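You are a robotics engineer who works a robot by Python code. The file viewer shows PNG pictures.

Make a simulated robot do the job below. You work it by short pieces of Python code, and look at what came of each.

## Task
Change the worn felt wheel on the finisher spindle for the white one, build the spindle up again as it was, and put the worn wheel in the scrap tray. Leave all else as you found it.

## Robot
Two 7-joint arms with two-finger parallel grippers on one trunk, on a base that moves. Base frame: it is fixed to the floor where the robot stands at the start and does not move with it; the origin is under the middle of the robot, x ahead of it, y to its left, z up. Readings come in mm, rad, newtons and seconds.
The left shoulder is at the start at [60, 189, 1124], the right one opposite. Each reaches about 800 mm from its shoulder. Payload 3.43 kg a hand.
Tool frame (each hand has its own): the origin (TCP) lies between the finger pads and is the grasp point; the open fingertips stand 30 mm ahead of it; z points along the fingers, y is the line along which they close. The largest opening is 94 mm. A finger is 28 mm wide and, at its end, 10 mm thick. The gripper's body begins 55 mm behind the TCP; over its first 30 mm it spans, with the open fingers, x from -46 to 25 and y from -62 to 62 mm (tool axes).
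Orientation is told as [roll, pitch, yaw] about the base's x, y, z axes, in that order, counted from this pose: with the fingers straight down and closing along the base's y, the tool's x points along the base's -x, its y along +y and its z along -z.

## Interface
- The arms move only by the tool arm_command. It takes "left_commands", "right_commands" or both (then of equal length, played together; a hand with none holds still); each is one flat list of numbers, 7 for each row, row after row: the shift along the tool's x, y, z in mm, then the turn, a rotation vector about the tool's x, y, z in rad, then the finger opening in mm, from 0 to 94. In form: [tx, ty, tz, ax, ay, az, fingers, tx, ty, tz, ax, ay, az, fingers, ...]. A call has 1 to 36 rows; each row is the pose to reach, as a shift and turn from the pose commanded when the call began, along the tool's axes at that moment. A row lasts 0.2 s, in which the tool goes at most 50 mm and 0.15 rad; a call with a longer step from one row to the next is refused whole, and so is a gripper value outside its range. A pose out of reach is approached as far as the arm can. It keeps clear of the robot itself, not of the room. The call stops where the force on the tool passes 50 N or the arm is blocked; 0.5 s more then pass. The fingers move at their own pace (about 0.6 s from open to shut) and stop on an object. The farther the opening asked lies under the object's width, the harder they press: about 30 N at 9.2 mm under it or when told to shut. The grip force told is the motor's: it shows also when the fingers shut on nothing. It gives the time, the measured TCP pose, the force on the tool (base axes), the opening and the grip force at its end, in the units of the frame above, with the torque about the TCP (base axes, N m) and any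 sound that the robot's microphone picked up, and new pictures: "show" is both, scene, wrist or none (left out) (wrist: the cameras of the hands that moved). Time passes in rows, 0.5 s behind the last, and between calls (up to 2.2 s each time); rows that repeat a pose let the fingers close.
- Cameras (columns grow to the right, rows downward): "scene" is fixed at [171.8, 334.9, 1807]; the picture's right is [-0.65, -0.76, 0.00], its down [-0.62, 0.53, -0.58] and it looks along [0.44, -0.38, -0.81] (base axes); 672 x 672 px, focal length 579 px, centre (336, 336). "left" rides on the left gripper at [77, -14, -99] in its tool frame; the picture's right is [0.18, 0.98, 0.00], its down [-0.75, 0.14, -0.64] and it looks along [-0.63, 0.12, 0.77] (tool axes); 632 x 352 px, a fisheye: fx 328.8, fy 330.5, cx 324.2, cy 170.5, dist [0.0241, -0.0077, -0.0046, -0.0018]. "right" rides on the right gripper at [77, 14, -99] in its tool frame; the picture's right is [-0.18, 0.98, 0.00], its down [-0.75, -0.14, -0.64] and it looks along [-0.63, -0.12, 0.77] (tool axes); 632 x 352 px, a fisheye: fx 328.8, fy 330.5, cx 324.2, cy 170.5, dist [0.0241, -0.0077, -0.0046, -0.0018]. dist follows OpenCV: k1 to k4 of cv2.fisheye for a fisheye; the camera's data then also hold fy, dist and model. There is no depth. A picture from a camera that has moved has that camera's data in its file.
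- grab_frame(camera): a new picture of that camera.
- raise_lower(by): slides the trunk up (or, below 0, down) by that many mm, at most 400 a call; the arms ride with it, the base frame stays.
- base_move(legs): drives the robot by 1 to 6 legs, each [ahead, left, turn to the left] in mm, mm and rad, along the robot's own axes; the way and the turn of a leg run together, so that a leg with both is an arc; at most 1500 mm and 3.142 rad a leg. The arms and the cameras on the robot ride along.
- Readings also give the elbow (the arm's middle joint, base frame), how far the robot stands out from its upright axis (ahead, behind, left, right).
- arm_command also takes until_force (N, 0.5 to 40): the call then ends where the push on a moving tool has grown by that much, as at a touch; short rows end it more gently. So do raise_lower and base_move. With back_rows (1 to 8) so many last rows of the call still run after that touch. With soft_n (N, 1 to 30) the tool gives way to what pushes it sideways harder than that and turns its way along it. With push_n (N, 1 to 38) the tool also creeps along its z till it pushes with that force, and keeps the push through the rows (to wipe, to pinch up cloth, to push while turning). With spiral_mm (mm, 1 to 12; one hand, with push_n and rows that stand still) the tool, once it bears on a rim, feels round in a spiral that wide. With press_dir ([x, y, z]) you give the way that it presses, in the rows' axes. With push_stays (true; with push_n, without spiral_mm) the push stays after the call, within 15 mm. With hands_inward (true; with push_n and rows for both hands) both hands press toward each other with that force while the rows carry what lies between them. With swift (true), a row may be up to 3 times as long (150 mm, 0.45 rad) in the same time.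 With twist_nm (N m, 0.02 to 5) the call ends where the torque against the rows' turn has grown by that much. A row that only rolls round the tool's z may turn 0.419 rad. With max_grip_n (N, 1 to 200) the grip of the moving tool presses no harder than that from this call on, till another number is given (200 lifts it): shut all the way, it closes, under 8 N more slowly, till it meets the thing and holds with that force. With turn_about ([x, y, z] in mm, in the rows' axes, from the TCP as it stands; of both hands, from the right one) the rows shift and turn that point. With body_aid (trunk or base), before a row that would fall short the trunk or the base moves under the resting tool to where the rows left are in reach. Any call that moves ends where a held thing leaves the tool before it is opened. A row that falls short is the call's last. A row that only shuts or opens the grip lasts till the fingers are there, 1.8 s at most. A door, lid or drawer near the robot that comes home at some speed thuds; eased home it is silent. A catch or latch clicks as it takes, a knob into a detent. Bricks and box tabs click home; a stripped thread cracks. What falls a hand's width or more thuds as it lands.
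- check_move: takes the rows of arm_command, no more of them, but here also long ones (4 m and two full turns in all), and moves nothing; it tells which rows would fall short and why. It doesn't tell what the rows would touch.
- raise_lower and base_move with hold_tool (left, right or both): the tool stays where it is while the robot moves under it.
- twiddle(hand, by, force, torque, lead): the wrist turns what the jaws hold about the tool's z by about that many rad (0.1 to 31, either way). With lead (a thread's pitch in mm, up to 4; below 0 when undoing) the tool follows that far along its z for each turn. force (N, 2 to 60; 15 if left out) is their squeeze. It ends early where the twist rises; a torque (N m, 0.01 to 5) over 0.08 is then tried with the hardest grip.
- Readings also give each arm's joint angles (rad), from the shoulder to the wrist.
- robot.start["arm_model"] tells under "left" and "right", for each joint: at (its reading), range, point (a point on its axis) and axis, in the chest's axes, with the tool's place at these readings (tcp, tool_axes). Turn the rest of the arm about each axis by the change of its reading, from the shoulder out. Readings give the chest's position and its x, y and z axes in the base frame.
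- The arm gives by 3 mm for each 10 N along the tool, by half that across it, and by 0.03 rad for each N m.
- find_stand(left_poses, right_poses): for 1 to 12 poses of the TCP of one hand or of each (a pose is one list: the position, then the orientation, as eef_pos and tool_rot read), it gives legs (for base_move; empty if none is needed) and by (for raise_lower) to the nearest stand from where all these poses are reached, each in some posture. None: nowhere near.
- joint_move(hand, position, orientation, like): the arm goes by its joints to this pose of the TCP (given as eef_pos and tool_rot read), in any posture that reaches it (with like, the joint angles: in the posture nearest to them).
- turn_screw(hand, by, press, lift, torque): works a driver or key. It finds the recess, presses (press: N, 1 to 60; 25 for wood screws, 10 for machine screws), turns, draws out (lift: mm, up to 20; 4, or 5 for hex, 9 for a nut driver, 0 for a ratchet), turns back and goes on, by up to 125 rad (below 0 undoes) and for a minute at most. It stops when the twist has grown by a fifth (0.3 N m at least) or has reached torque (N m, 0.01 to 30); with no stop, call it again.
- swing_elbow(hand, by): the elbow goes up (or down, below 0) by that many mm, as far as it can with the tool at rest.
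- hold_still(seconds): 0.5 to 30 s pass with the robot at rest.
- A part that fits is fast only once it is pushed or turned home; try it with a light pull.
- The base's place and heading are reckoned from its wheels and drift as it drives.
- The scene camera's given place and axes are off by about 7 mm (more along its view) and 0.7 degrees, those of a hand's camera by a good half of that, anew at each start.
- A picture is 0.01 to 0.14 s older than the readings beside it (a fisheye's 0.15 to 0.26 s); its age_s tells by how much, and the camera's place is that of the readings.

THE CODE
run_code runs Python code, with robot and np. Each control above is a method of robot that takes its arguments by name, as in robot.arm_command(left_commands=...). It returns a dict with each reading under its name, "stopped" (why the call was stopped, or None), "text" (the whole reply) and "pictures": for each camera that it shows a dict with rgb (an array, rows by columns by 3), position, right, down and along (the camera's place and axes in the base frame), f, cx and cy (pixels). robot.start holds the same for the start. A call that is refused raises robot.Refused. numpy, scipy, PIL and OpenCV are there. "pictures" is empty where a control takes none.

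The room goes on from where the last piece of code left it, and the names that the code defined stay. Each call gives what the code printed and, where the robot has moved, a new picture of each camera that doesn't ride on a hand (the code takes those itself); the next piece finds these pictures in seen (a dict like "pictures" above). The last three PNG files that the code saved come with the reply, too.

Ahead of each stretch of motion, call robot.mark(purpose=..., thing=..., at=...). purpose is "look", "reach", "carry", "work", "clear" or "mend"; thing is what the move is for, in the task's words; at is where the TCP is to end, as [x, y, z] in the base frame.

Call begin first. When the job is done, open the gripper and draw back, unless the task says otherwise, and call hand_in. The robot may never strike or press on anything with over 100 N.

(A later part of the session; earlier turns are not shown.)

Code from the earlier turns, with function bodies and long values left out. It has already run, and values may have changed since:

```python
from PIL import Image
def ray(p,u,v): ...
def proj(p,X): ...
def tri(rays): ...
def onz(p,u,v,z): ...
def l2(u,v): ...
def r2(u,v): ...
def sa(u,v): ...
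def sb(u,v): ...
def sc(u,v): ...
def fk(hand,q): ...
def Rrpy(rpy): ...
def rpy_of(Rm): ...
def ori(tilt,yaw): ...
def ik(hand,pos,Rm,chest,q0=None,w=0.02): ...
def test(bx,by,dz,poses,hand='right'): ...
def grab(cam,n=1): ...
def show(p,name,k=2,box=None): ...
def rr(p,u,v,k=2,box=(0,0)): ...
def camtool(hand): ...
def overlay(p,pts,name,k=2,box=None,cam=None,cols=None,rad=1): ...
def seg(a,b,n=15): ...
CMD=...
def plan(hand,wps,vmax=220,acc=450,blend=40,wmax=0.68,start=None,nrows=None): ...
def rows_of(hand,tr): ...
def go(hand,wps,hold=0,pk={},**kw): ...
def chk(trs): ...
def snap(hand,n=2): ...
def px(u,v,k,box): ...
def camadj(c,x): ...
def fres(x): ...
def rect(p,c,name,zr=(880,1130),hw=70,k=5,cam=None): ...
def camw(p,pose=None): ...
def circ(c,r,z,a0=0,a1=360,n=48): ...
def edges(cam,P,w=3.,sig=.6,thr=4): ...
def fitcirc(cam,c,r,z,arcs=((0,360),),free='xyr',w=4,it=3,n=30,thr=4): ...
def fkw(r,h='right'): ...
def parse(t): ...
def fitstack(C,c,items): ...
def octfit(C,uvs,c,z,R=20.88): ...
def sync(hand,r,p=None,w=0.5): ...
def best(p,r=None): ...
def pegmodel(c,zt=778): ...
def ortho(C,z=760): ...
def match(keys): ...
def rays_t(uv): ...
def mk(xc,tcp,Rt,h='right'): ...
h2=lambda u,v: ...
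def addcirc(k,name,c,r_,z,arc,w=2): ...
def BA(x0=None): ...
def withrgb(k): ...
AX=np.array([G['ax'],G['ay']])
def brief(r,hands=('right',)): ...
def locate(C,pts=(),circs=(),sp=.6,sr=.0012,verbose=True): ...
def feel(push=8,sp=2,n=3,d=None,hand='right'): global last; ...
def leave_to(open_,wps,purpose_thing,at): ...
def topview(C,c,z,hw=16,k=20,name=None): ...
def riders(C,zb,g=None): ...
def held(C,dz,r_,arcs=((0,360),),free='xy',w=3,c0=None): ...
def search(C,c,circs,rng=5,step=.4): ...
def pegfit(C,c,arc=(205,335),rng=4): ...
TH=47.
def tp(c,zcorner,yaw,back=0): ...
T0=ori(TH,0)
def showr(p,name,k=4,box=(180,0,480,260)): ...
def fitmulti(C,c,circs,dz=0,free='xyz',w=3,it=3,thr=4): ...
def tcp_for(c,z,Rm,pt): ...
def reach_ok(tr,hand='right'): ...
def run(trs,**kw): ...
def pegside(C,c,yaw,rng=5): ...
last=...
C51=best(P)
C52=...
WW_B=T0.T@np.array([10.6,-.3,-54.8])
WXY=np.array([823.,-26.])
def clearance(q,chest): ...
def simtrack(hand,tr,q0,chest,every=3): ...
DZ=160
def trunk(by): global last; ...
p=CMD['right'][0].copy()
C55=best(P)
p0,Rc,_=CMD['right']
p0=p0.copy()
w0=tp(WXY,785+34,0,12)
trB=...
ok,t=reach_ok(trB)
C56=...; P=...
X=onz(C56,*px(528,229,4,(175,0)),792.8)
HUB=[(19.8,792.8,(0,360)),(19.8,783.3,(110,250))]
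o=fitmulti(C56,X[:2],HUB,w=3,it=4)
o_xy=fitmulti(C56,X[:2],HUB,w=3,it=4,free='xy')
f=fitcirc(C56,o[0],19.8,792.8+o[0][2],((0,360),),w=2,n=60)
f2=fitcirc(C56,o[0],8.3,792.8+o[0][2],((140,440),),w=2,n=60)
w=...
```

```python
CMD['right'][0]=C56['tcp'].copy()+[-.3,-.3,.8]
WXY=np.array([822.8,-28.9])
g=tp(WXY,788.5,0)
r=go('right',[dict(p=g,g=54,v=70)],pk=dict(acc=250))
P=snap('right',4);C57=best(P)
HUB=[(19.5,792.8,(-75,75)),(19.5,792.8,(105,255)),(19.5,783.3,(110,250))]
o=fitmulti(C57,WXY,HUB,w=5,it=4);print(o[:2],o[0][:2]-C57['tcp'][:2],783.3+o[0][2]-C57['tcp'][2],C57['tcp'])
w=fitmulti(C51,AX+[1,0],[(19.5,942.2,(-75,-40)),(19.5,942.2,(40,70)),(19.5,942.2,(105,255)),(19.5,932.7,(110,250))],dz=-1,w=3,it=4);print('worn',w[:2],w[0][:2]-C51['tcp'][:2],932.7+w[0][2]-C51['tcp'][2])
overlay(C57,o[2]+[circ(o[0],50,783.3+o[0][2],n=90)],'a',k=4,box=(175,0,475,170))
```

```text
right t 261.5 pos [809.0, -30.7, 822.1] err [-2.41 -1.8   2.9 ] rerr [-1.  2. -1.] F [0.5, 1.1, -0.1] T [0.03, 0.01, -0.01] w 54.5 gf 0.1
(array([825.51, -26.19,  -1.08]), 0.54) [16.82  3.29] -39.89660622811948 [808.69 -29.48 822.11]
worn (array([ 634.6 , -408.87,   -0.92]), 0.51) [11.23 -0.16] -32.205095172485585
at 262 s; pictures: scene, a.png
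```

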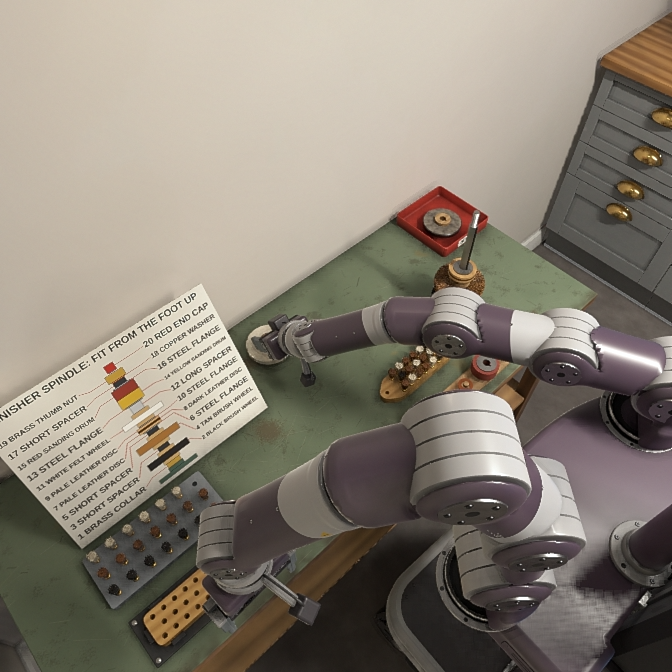

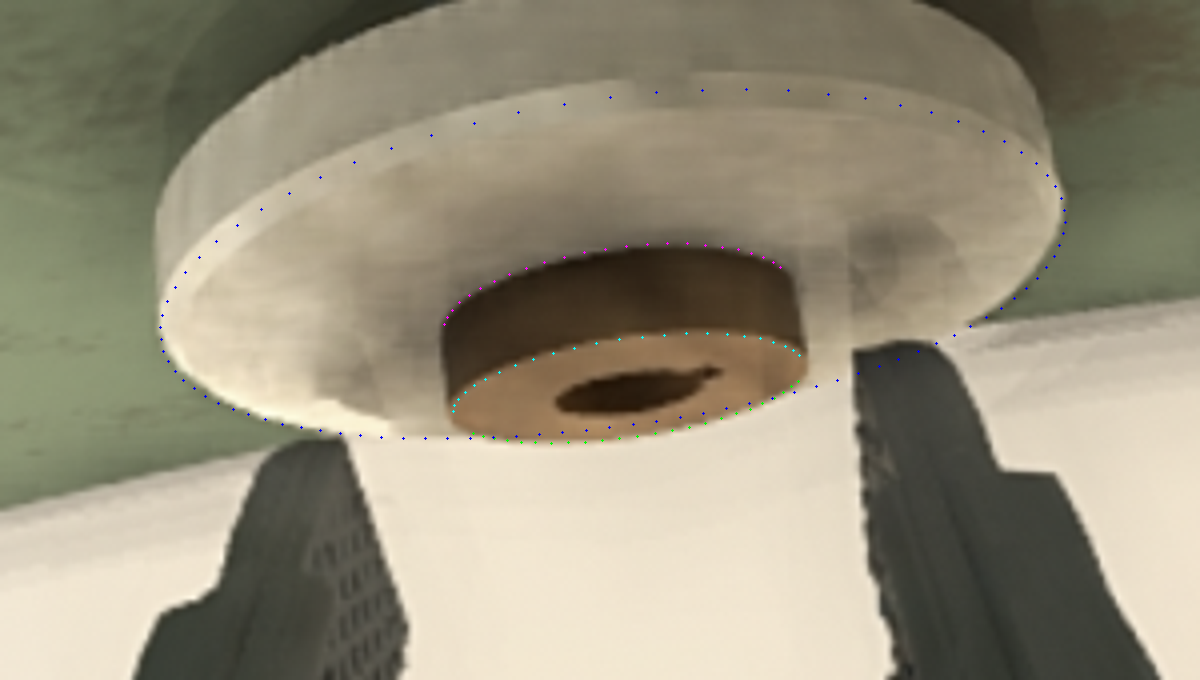

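```python
p=CMD['right'][0]+[4.3,2.6,-5.8]
r=go('right',[dict(p=p,g=50,v=30)],pk=dict(acc=120))
P=snap('right',4);C58=best(P)
g0=C58['tcp'][:2]+[12,.5]
o=fitmulti(C58,g0,HUB,dz=C58['tcp'][2]-33.5-783.3,w=6,it=5);print(o[:2],o[0][:2]-C58['tcp'][:2],783.3+o[0][2]-C58['tcp'][2],C58['tcp'])
overlay(C58,o[2]+[circ(o[0],50,783.3+o[0][2],n=90)],'a',k=4,box=(175,0,475,170))
```

```text
right t 262.5 pos [813.6, -26.8, 817.0] err [-2.11 -0.5   3.6 ] rerr [-2.  3. -1.] F [0.5, 0.6, 0.4] T [-0.02, 0.01, 0.0] w 50.2 gf 0.1
(array([826.28, -26.4 ,  -1.22]), 0.53) [13.01 -0.18] -34.77293690659974 [813.28 -26.23 816.85]
at 263 s; pictures: scene, a.png
```

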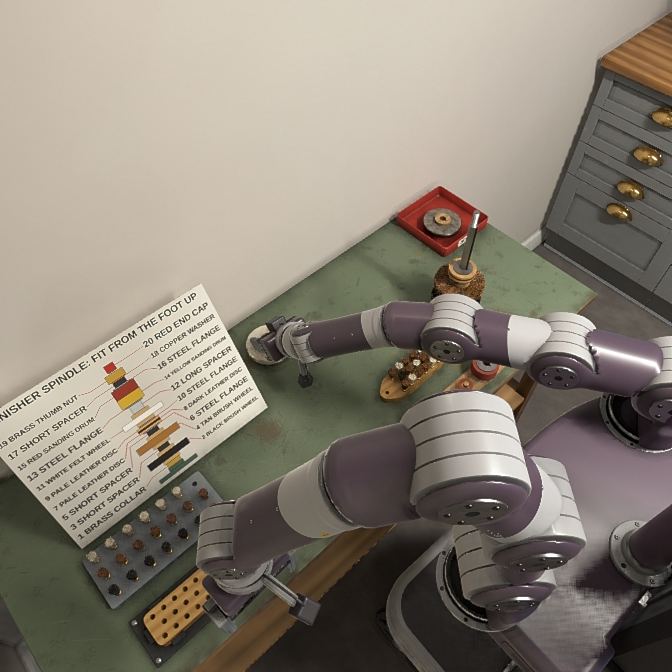

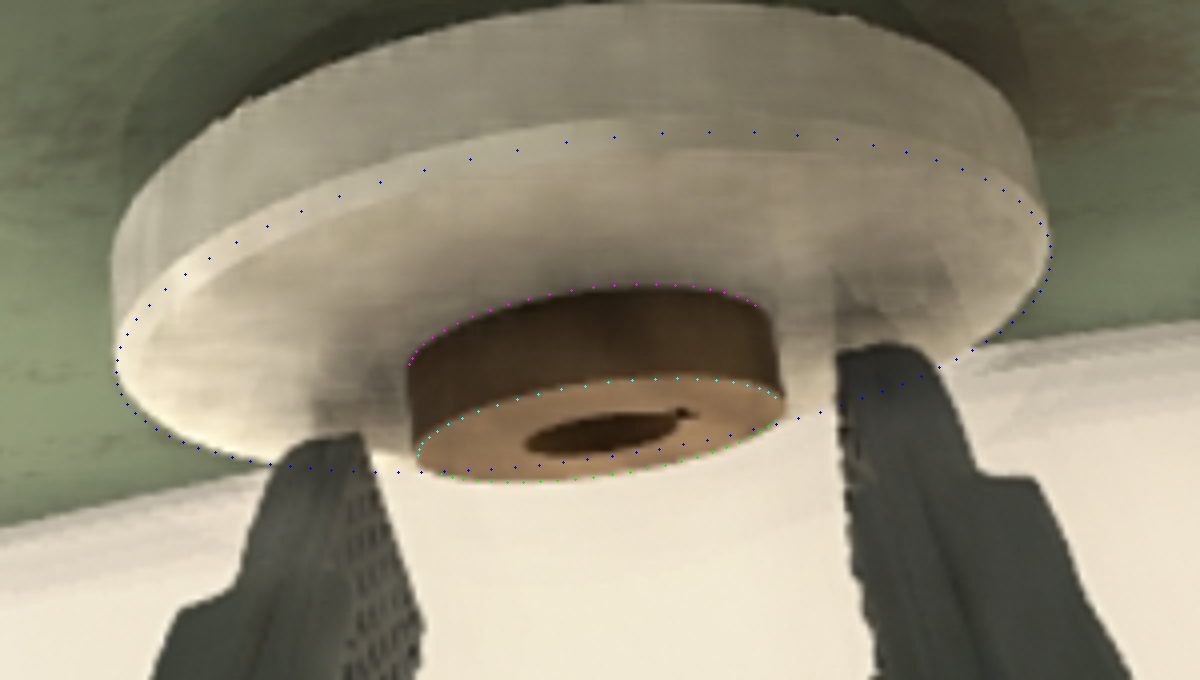

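```python
p=CMD['right'][0]+[1.7,0,-2.8]
r=run({'right':[(p,T0,46.),(p,T0,46.),(p,T0,26.)]})
P=snap('right',6);C59=best(P)
def hubfit(C,z0,yaw=0,h=11.):
    a=yaw;c=C['tcp'][:2]+h*np.array([np.cos(np.radians(a)),np.sin(np.radians(a))])
    cs_=[(19.5,z0+9.5,(a-65,a+65)),(19.5,z0+9.5,(a+115,a+245)),(19.5,z0,(a+115,a+245))]
    o=fitmulti(C,c,cs_,w=4,it=4);X=np.array([*o[0][:2],z0+o[0][2]]);return X,T0@(C['Rt'].T@(X-C['tcp'])),o
X,tt,o=hubfit(C59,C59['tcp'][2]-32.3);print('white',X,tt,o[1])
Xw,tw,ow=hubfit(C52,C52['tcp'][2]-32.3);print('worn',Xw,tw,ow[1])
a_=np.array(Image.fromarray(C59['rgb']).crop((185,0,455,135)).resize((1080,540),Image.BICUBIC));b_=np.array(Image.fromarray(C52['rgb']).crop((185,0,455,135)).resize((1080,540),Image.BICUBIC))
Image.fromarray(np.vstack([a_,b_])).save('a.png')
Image.fromarray(np.hstack([topview(C59,X[:2],X[2]+9.5,hw=15,k=18),topview(C52,Xw[:2],Xw[2]+9.5,hw=15,k=18)])).save('b.png')
```

```text
right t 263.7 pos [814.8, -27.0, 813.3] err [-2.61 -0.7   2.7 ] rerr [-1.  2. -3.] F [-0.8, 0.5, 1.6] T [0.01, 0.01, 0.01] w 38.7 gf 30.0
white [825.96 -27.64 781.06] [ 11.57  -0.4  -31.83] 0.49
worn [ 636.17 -409.43 1098.41] [ 12.04  -0.49 -32.42] 0.48
at 264 s; pictures: scene, a.png, b.png
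```

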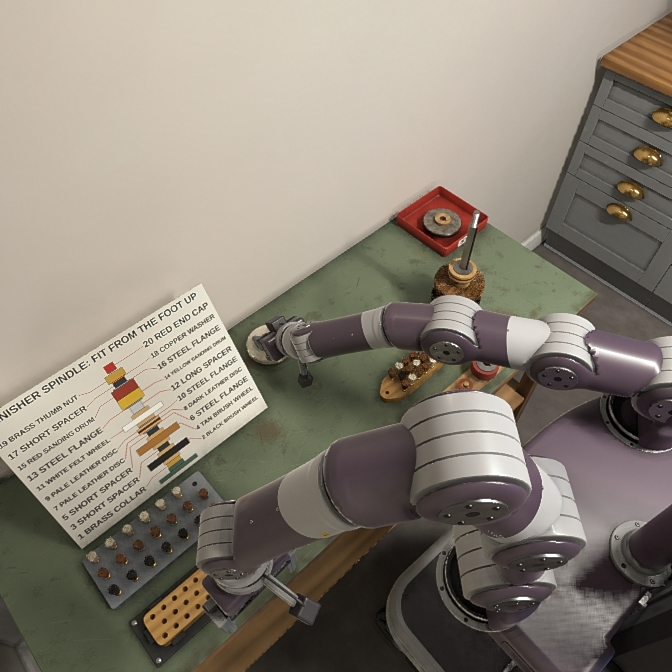

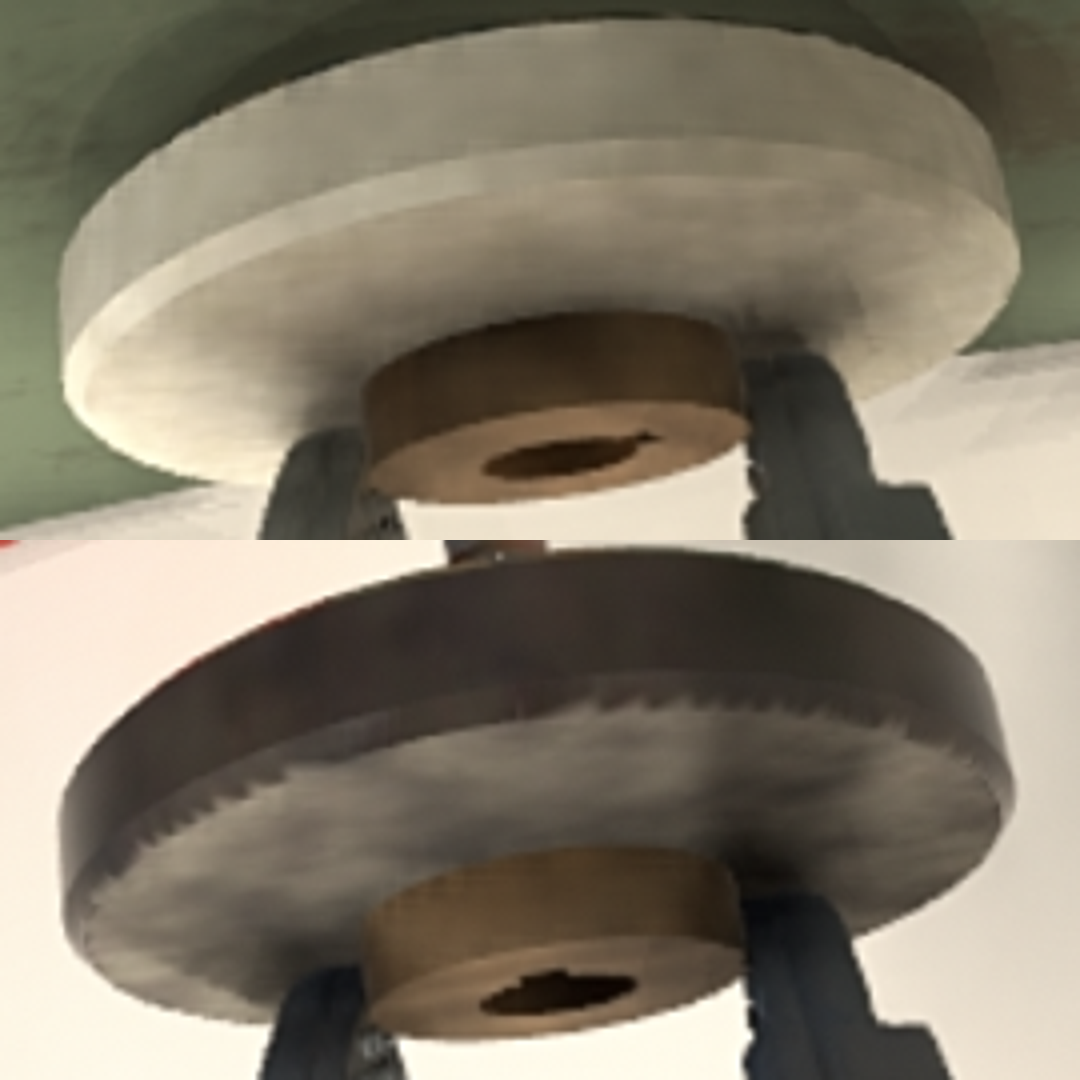

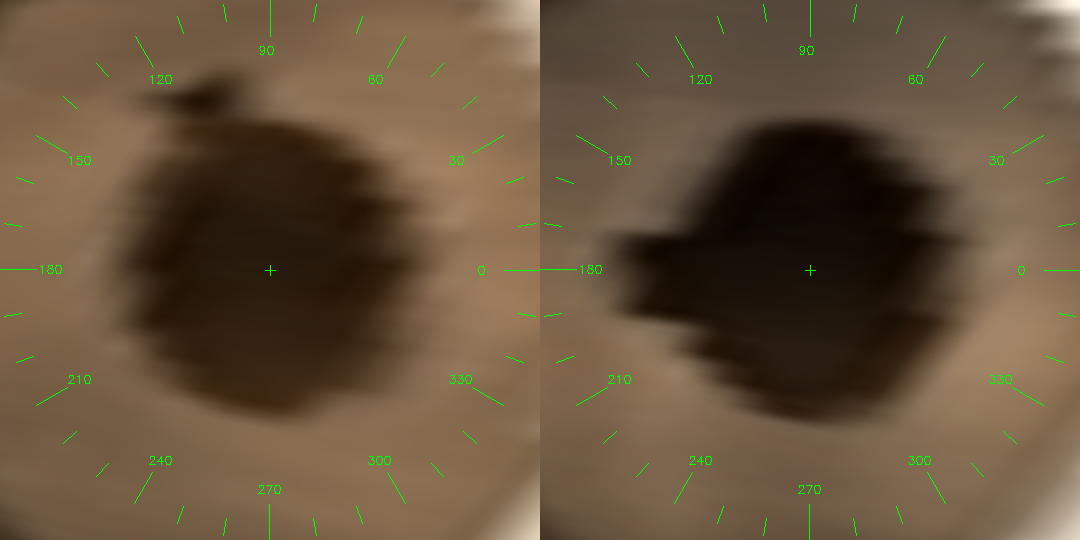

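```python
WH_B=T0.T@np.array([10.4,-.3,-54.3]);YW=70;TW=ori(TH,YW)
hv=tcp_for(AX,1080,TW,WH_B)
robot.mark(purpose='carry',thing='white felt wheel',at=tcp_for(AX,909.5,TW,WH_B).tolist())
r=trunk(DZ)
CMD['right'][0]=CMD['right'][0]+[-1.3,-.3,1.4]
trC=plan('right',[dict(p=[600,-150,1020],R=ori(TH,5),b=100),dict(p=[560,-320,1140],R=ori(TH,35),b=70),dict(p=hv,R=TW)],vmax=170,acc=300)
ok,t=reach_ok(trC+plan('right',[dict(p=hv-[0,0,172])],start=trC[-1]));print(len(trC),t)
print([(np.round(x[0]).tolist(),round(np.linalg.norm((x[0]+x[1]@WH_B)[:2]-AX))) for x in trC[8:]])
if ok and r['right_gripper_width']>37:
    r=run({'right':trC});print(r['right_joint angles'])
    P=snap('right',4);C60=best(P);print(C60['tcp'],C60['tcp']+C60['Rt']@WH_B)
    X,tt,o=hubfit(C60,C60['tcp'][2]-31.8,YW);print('white',X,tt,o[1])
    show(P,'a',k=4,box=(175,0,475,170))
```

```text
right t 266.6 pos [816.8, -27.8, 973.6] err [-0.61 -1.5   3.  ] rerr [-1.  3. -1.] F [-1.4, 0.4, -0.6] T [-0.03, -0.01, 0.03] w 38.7 gf 30.1
[130.9, -131.6, 1254.6]
21 every row is in reach
[([614.0, -161.0, 1031.0], 248), ([598.0, -186.0, 1046.0], 225), ([587.0, -212.0, 1064.0], 202), ([579.0, -238.0, 1082.0], 179), ([573.0, -265.0, 1101.0], 156), ([570.0, -293.0, 1118.0], 132), ([574.0, -324.0, 1130.0], 103), ([583.0, -348.0, 1136.0], 80), ([593.0, -366.0, 1137.0], 61), ([605.0, -383.0, 1136.0], 41), ([617.0, -400.0, 1135.0], 21), ([627.0, -413.0, 1135.0], 6), ([630.0, -418.0, 1134.0], 0)]
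right t 271.9 pos [629.8, -420.6, 1136.1] err [-0.26 -2.8   1.8 ] rerr [-5.  1. -4.] F [-0.2, 0.4, -0.3] T [0.01, 0.01, 0.0] w 38.8 gf 29.9
[0.552, 0.675, 0.22, 1.496, -2.244, -1.155, 0.819]
[ 629.35 -420.56 1135.7 ] [ 633.19 -411.17 1081.35]
white [ 634.42 -408.82 1103.56] [ 12.92  -0.66 -32.07] 0.41
at 272 s; pictures: scene, a.png
```

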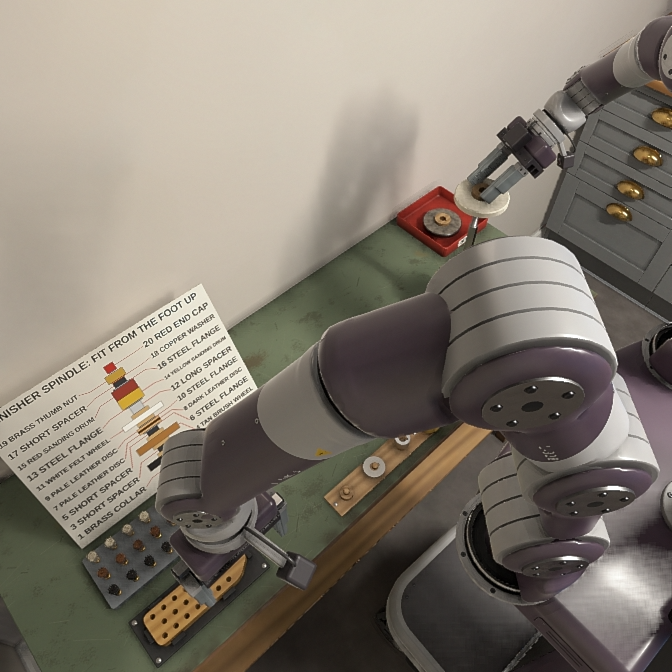

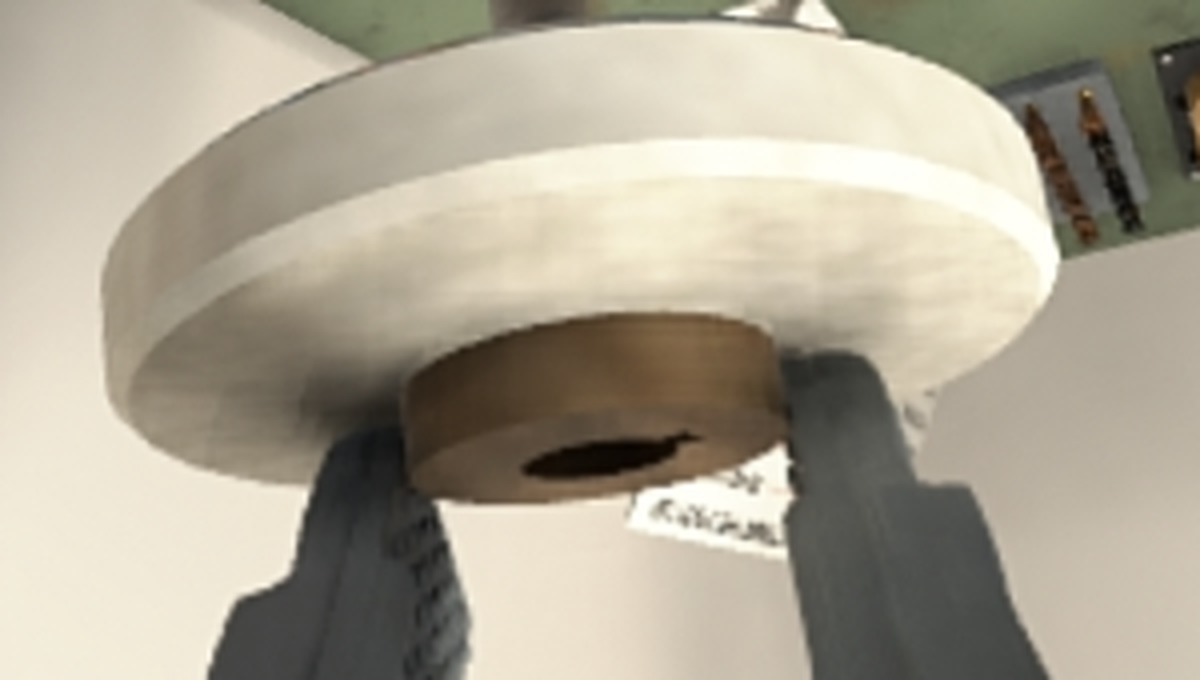

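```python
def rodlines(c,C,r_,z0,z1):
    d=np.array(c[:2])-C['position'][:2];d/=np.linalg.norm(d);n_=np.array([-d[1],d[0]])
    return [seg([*(c[:2]+s_*r_*n_),z0],[*(c[:2]+s_*r_*n_),z1],14) for s_ in(-1,1)]
wb=C60['tcp']+C60['Rt']@WH_B
overlay(C60,rodlines(AX,C60,5.7,1040,1064)+[circ(wb,19.5,wb[2]+33),circ(wb,50,wb[2]+11,n=100)],'a',k=9,box=(265,0,385,130))
show(P,'b',k=2)
```

```text
at 272 s; pictures: a.png, b.png
```

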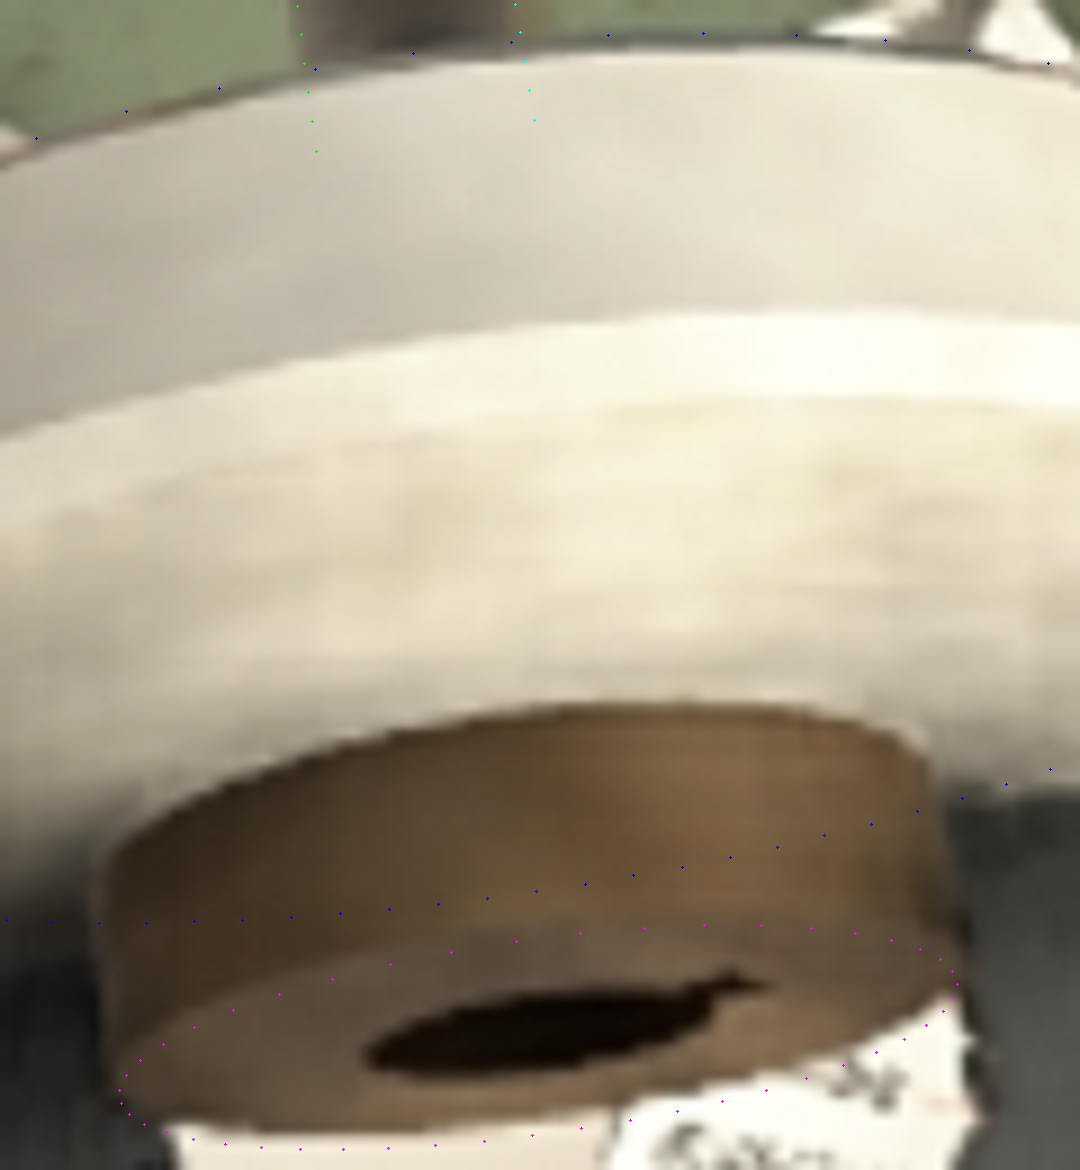

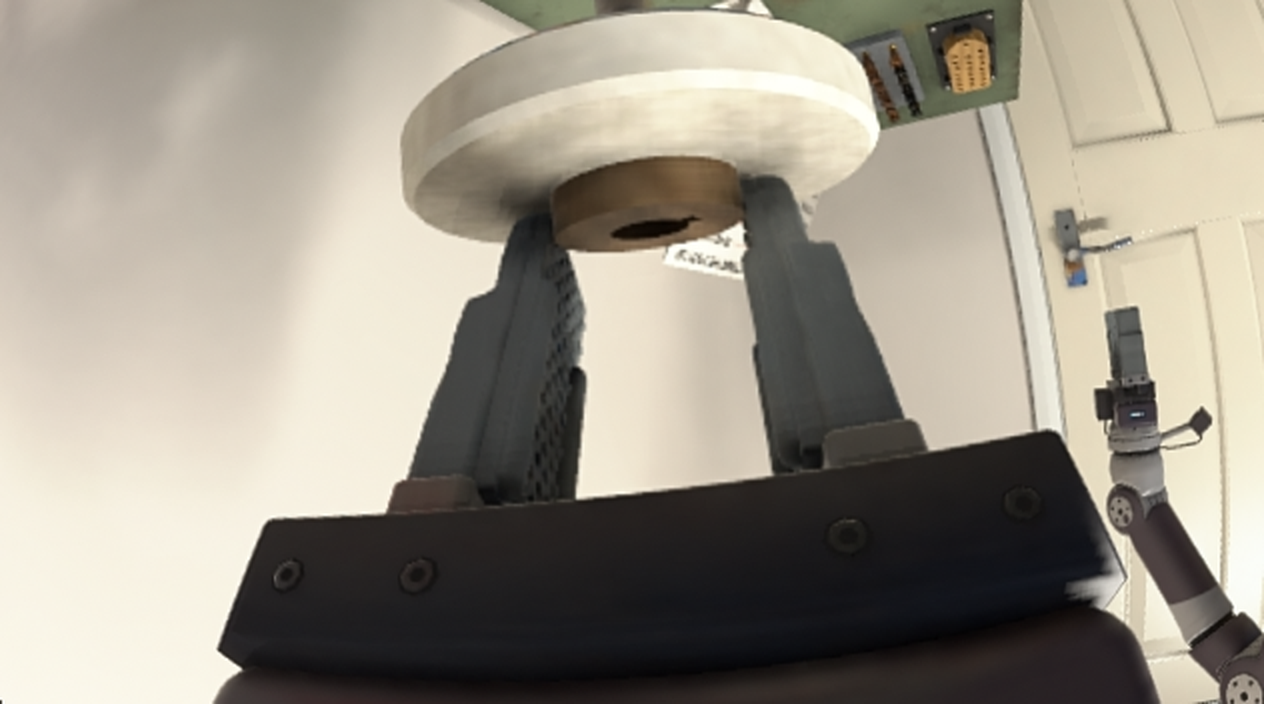

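```python
p=CMD['right'][0].copy();d=np.array([.6,2.5,0]);dz=1081.4
r=go('right',[dict(p=p+d+[0,0,1069-dz],v=25,b=0),dict(p=p+d+[0,0,1058-dz],v=14,b=0),dict(p=p+d+[0,0,1035-dz],v=25)],until_force=4)
P=snap('right',3);C61=best(P);wb=C61['tcp']+C61['Rt']@WH_B;print(wb,AX-wb[:2])
overlay(C61,rodlines(AX,C61,8,990,1029),'a',k=4,box=(175,0,475,170))
```

```text
right t 274.6 pos [630.1, -417.0, 1088.9] err [-0.56 -1.7   1.  ] rerr [-4.  1. -5.] F [-0.3, -0.1, -1.2] T [0.02, -0.02, 0.02] w 38.8 gf 30.3
[ 633.41 -407.77 1034.32] [ 0.49 -0.36]
at 275 s; pictures: scene, a.png
```

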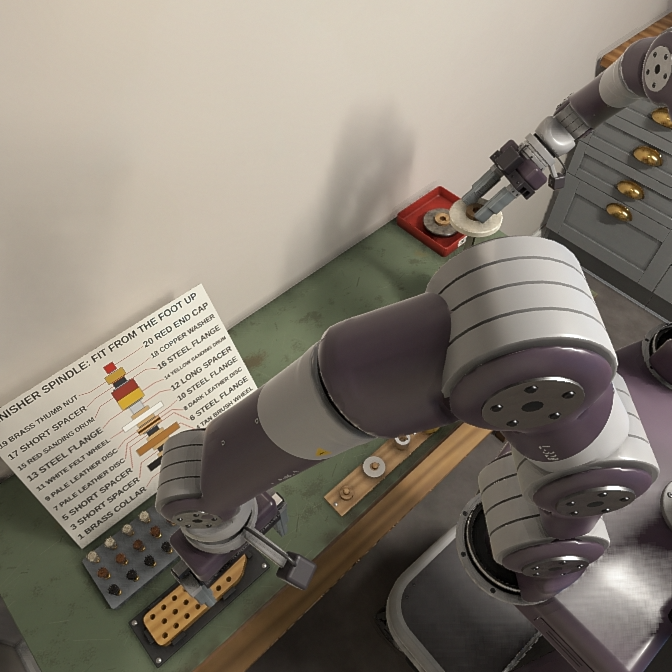

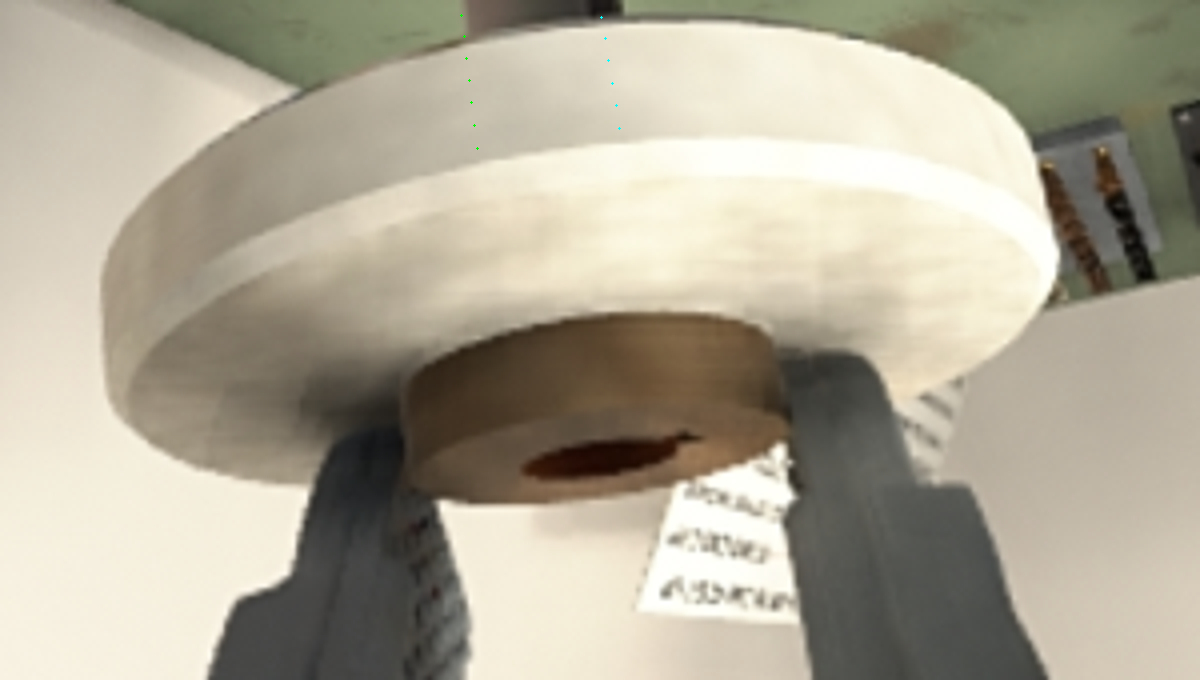

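```python
p=CMD['right'][0].copy()
r=go('right',[dict(p=p+[.4,-.2,-9],v=8,b=0),dict(p=p+[.4,-.2,-24],v=16)],until_force=7)
P=snap('right',3);C62=best(P);wb=C62['tcp']+C62['Rt']@WH_B;print(wb,AX-wb[:2])
overlay(C62,rodlines(AX,C62,5.7,1050,1064),'a',k=4,box=(175,0,475,170))
```

```text
right t 276.6 pos [630.3, -416.6, 1084.2] err [-0.52 -1.22  0.  ] rerr [-5.  2. -5.] F [-0.9, -1.5, 1.7] T [-0.05, 0.0, 0.01] w 38.8 gf 30.1
  > stopped in row 7 (right hand): the force on the tool changed by as much as was asked; the commanded pose now lies on the row's line, as far along as the tool got
[ 633.95 -407.5  1030.09] [-0.05 -0.63]
at 277 s; pictures: scene, a.png
```

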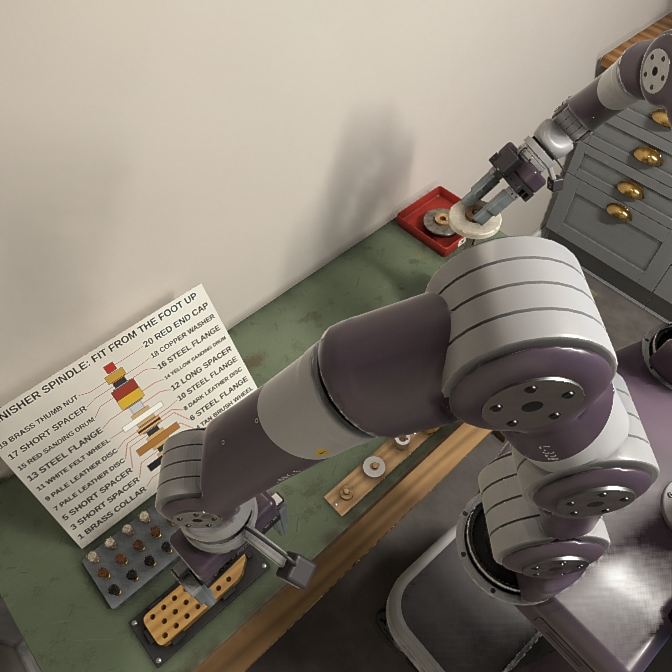

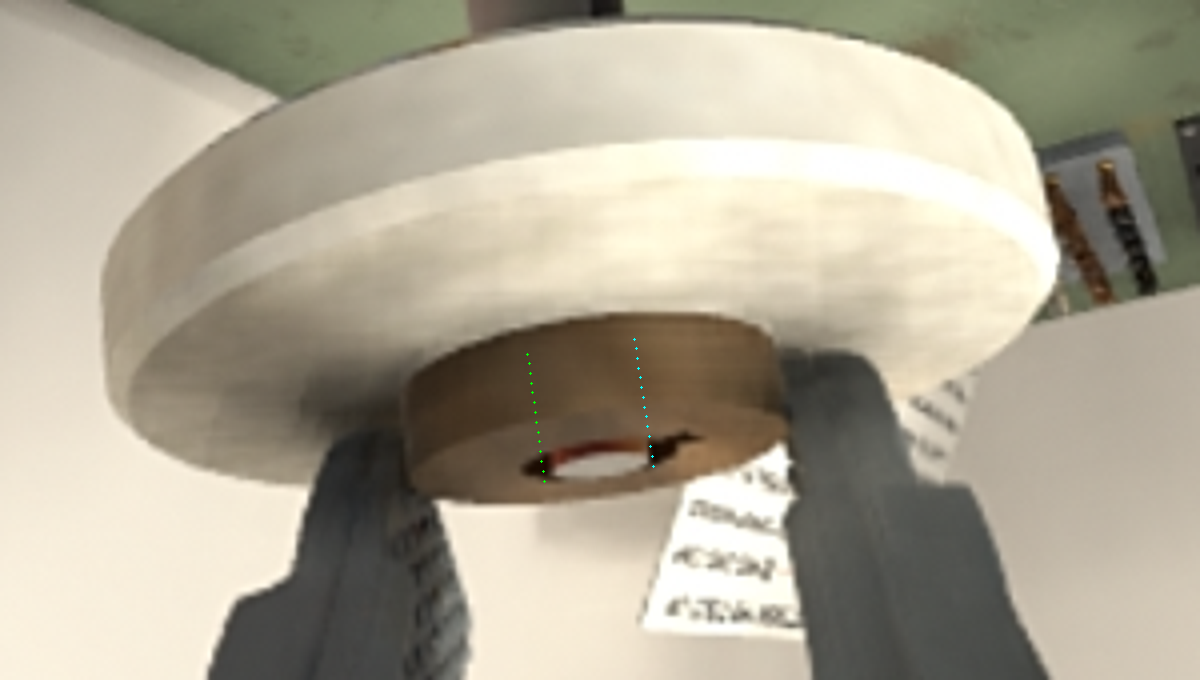

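```python
robot.mark(purpose='work',thing='white felt wheel onto the keyed shank',at=tcp_for(AX,909.5,TW,WH_B).tolist())
r=feel(8,1.5,d=[0,0,-1])
P=snap('right',3);C63=best(P);wb=C63['tcp']+C63['Rt']@WH_B;print(wb,AX-wb[:2],np.degrees(rpy_of(C63['Rt'])))
overlay(C63,rodlines(AX,C63,5.7,1050,1064),'a',k=4,box=(175,0,475,240))
```

```text
right t 285.4 pos [629.8, -419.8, 1003.1] err [ -1.02  -4.42 -81.1 ] rerr [ 19. -12.   5.] F [0.1, -0.5, 0.2] T [0.0, 0.01, -0.03] w 38.7 gf 29.6
  > the right tool went since the first touch: [-0.9, -2.2, -80.6]
[ 634.03 -408.73  948.49] [-0.13  0.6 ] [ -0.41 -48.24  70.58]
at 285 s; pictures: scene, a.png
```

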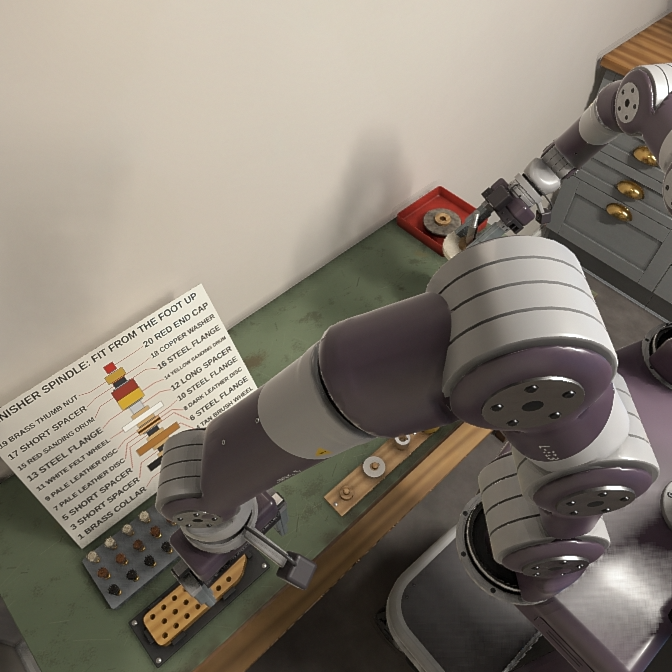

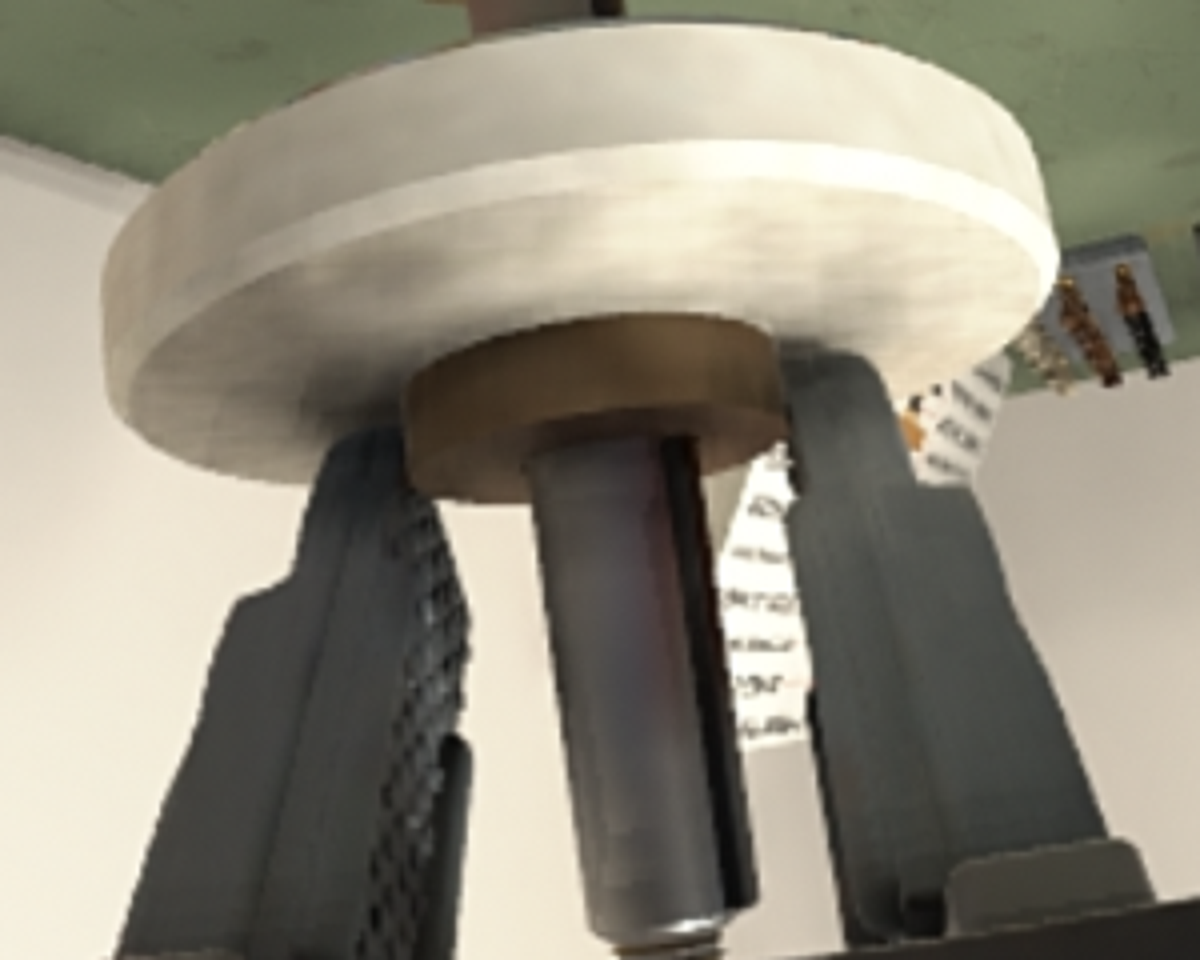

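```python
import inspect
print(CMD)
print(C63['tcp'],rpy_of(C63['Rt']))
```

```text
{'left': [array([ 380.,  300., 1170.]), array([[-1.  , -0.09, -0.  ],
       [-0.09,  1.  ,  0.  ],
       [ 0.  ,  0.  , -1.  ]]), 94.0], 'right': [array([ 630.82, -415.38, 1084.2 ]), array([[-0.23, -0.94,  0.25],
       [-0.64,  0.34,  0.69],
       [-0.73, -0.  , -0.68]]), 26.0]}
[ 629.6  -419.44 1002.54] [-0.01 -0.84  1.23]
at 285 s; pictures: none, as the robot has not moved
```

```python
print(last['text'])
CMD['right']=[(C63['tcp']+np.array(last['right_eef_pos']))/2,C63['Rt'].copy(),26.]
P=snap('right');show(P,'a',2)
S=grab('scene',1);show(S,'b',1.5)
print(CMD['right'][0]+CMD['right'][1]@WH_B, AX)
```

```text
clock: 285.4
left_eef_pos: [377.7, 296.9, 1171.1]
left_tool_rot: [0.001, 0.004, 0.091]
left_contact_force: [0.2, 0.3, -0.5]
left_mean force: [-0.03, 0.0, -0.12]
left_wrist_torque: [0.04, -0.04, -0.04]
left_gripper_width: 94.3
left_gripper_force: 0.0
left_joint angles: [0.913, 0.112, 0.199, 2.093, -0.003, 0.738, -0.819]
left_elbow: [249.9, 132.1, 1553.7]
right_eef_pos: [629.8, -419.8, 1003.1]
right_tool_rot: [-0.007, -0.842, 1.232]
right_contact_force: [0.1, -0.5, 0.2]
right_mean force: [-0.46, -1.0, 0.38]
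right_wrist_torque: [0.0, 0.01, -0.03]
right_gripper_width: 38.7
right_gripper_force: 29.6
right_joint angles: [0.557, 0.962, 0.312, 1.351, -2.136, -1.045, 0.588]
right_elbow: [439.0, -477.4, 1356.0]
right joints allow a turn about the tool's z of: [2.443, -3.665]
the right tool went since the first touch: [-0.9, -2.2, -80.6]
trunk travel left (down, up): [-827.0, 163.0]
robot x, y, heading: [130.6, -132.1, 0.001]
stands out: [539.0, 230.0, 495.0, 483.0]
chest position: [130.3, -134.1, 1255.5]
chest axes: [[1.0, 0.0003, -0.0014], [-0.0003, 1.0, 0.0002], [0.0014, -0.0002, 1.0]]
[ 634.13 -408.91  948.76] [ 633.9  -408.13]
at 285 s; pictures: a.png, b.png
```

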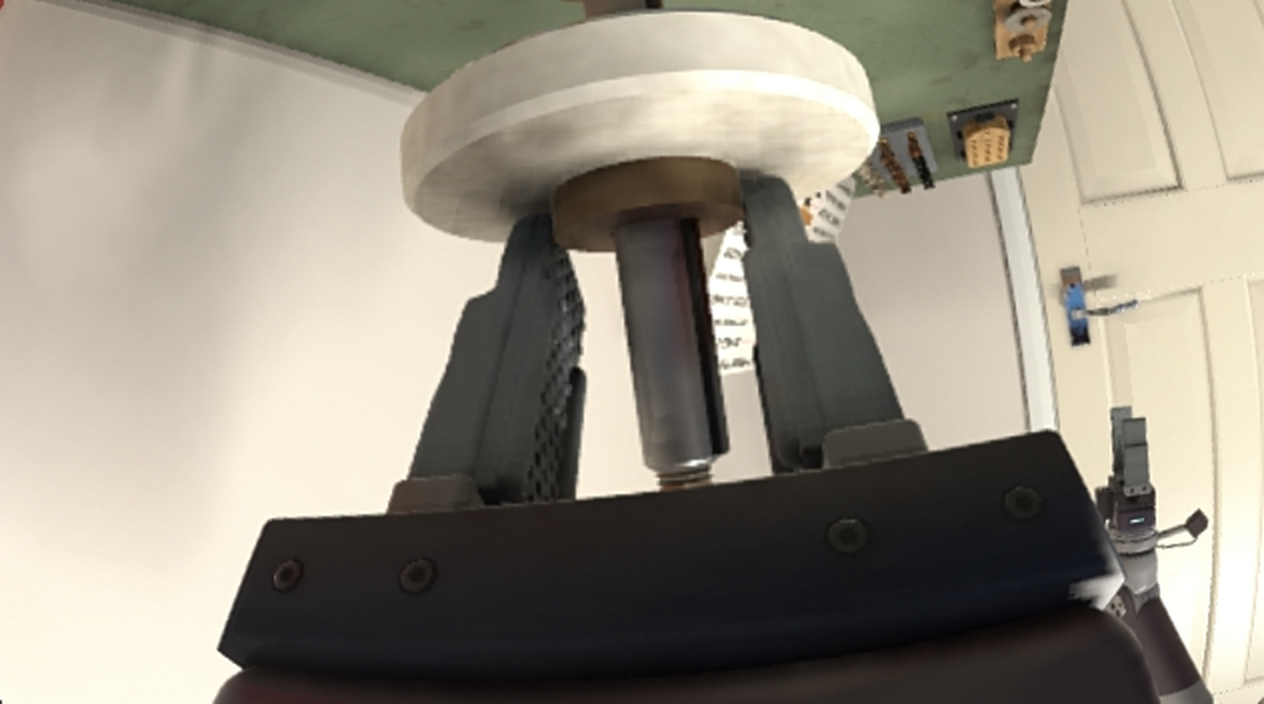

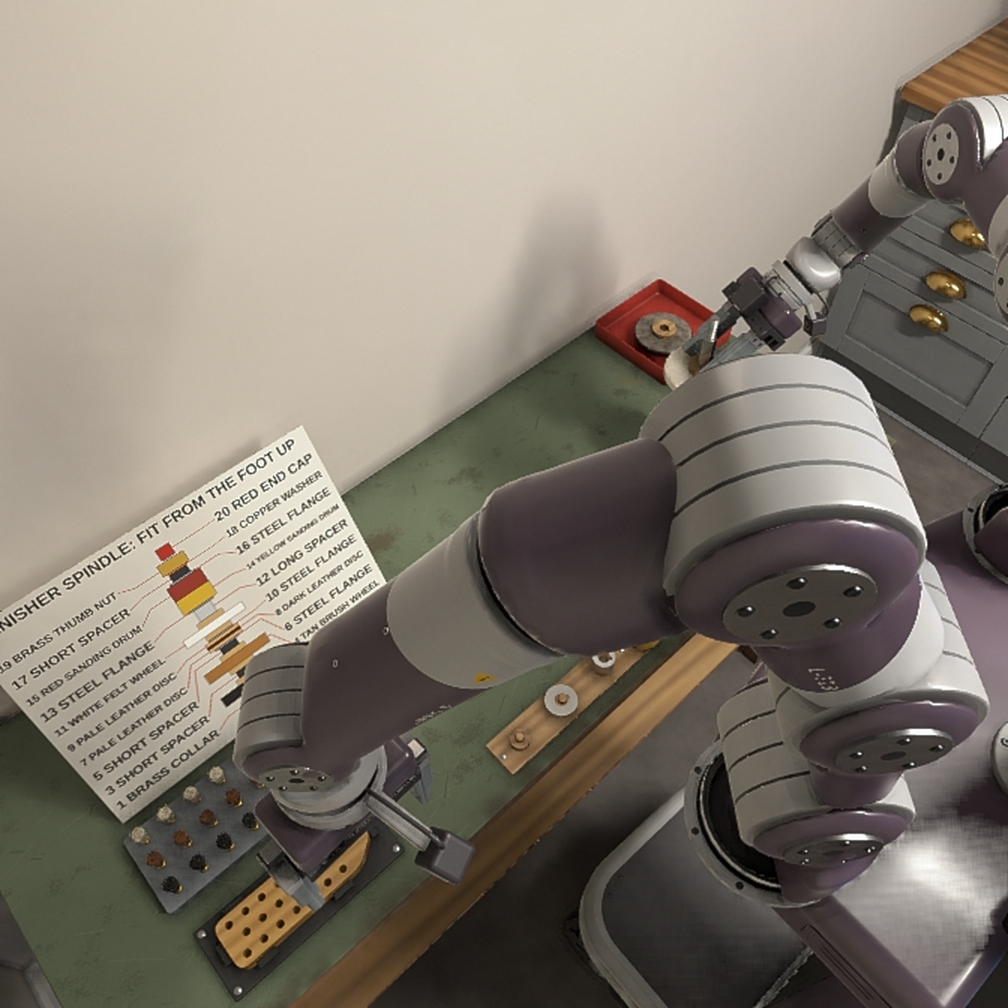

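```python
p0=CMD['right'][0].copy()
tgt=p0+[0,0,-42]
robot.mark(purpose='carry',thing='white felt wheel',at=[float(x) for x in p0+[0,0,-39.5]])
r=go('right',[dict(p=p0+[0,0,-34],v=60,b=0),dict(p=tgt,v=12)],until_force=6)
print(r['stopped'],CMD['right'][0])
P=snap('right');C64=best(P);show(P,'a',2)
print(C64['tcp']+C64['Rt']@WH_B)
```

```text
right t 288.3 pos [630.0, -419.2, 963.8] err [0.3  0.42 0.  ] rerr [0. 0. 0.] F [0.5, -0.6, 0.9] T [-0.03, 0.04, 0.01] w 38.7 gf 29.4
  > stopped in row 7 (right hand): the force on the tool changed by as much as was asked; the commanded pose now lies on the row's line, as far along as the tool got
stopped in row 7 (right hand): the force on the tool changed by as much as was asked; the commanded pose now lies on the row's line, as far along as the tool got [ 629.7  -419.62  963.8 ]
[ 634.53 -408.55  909.64]
at 288 s; pictures: scene, a.png
```

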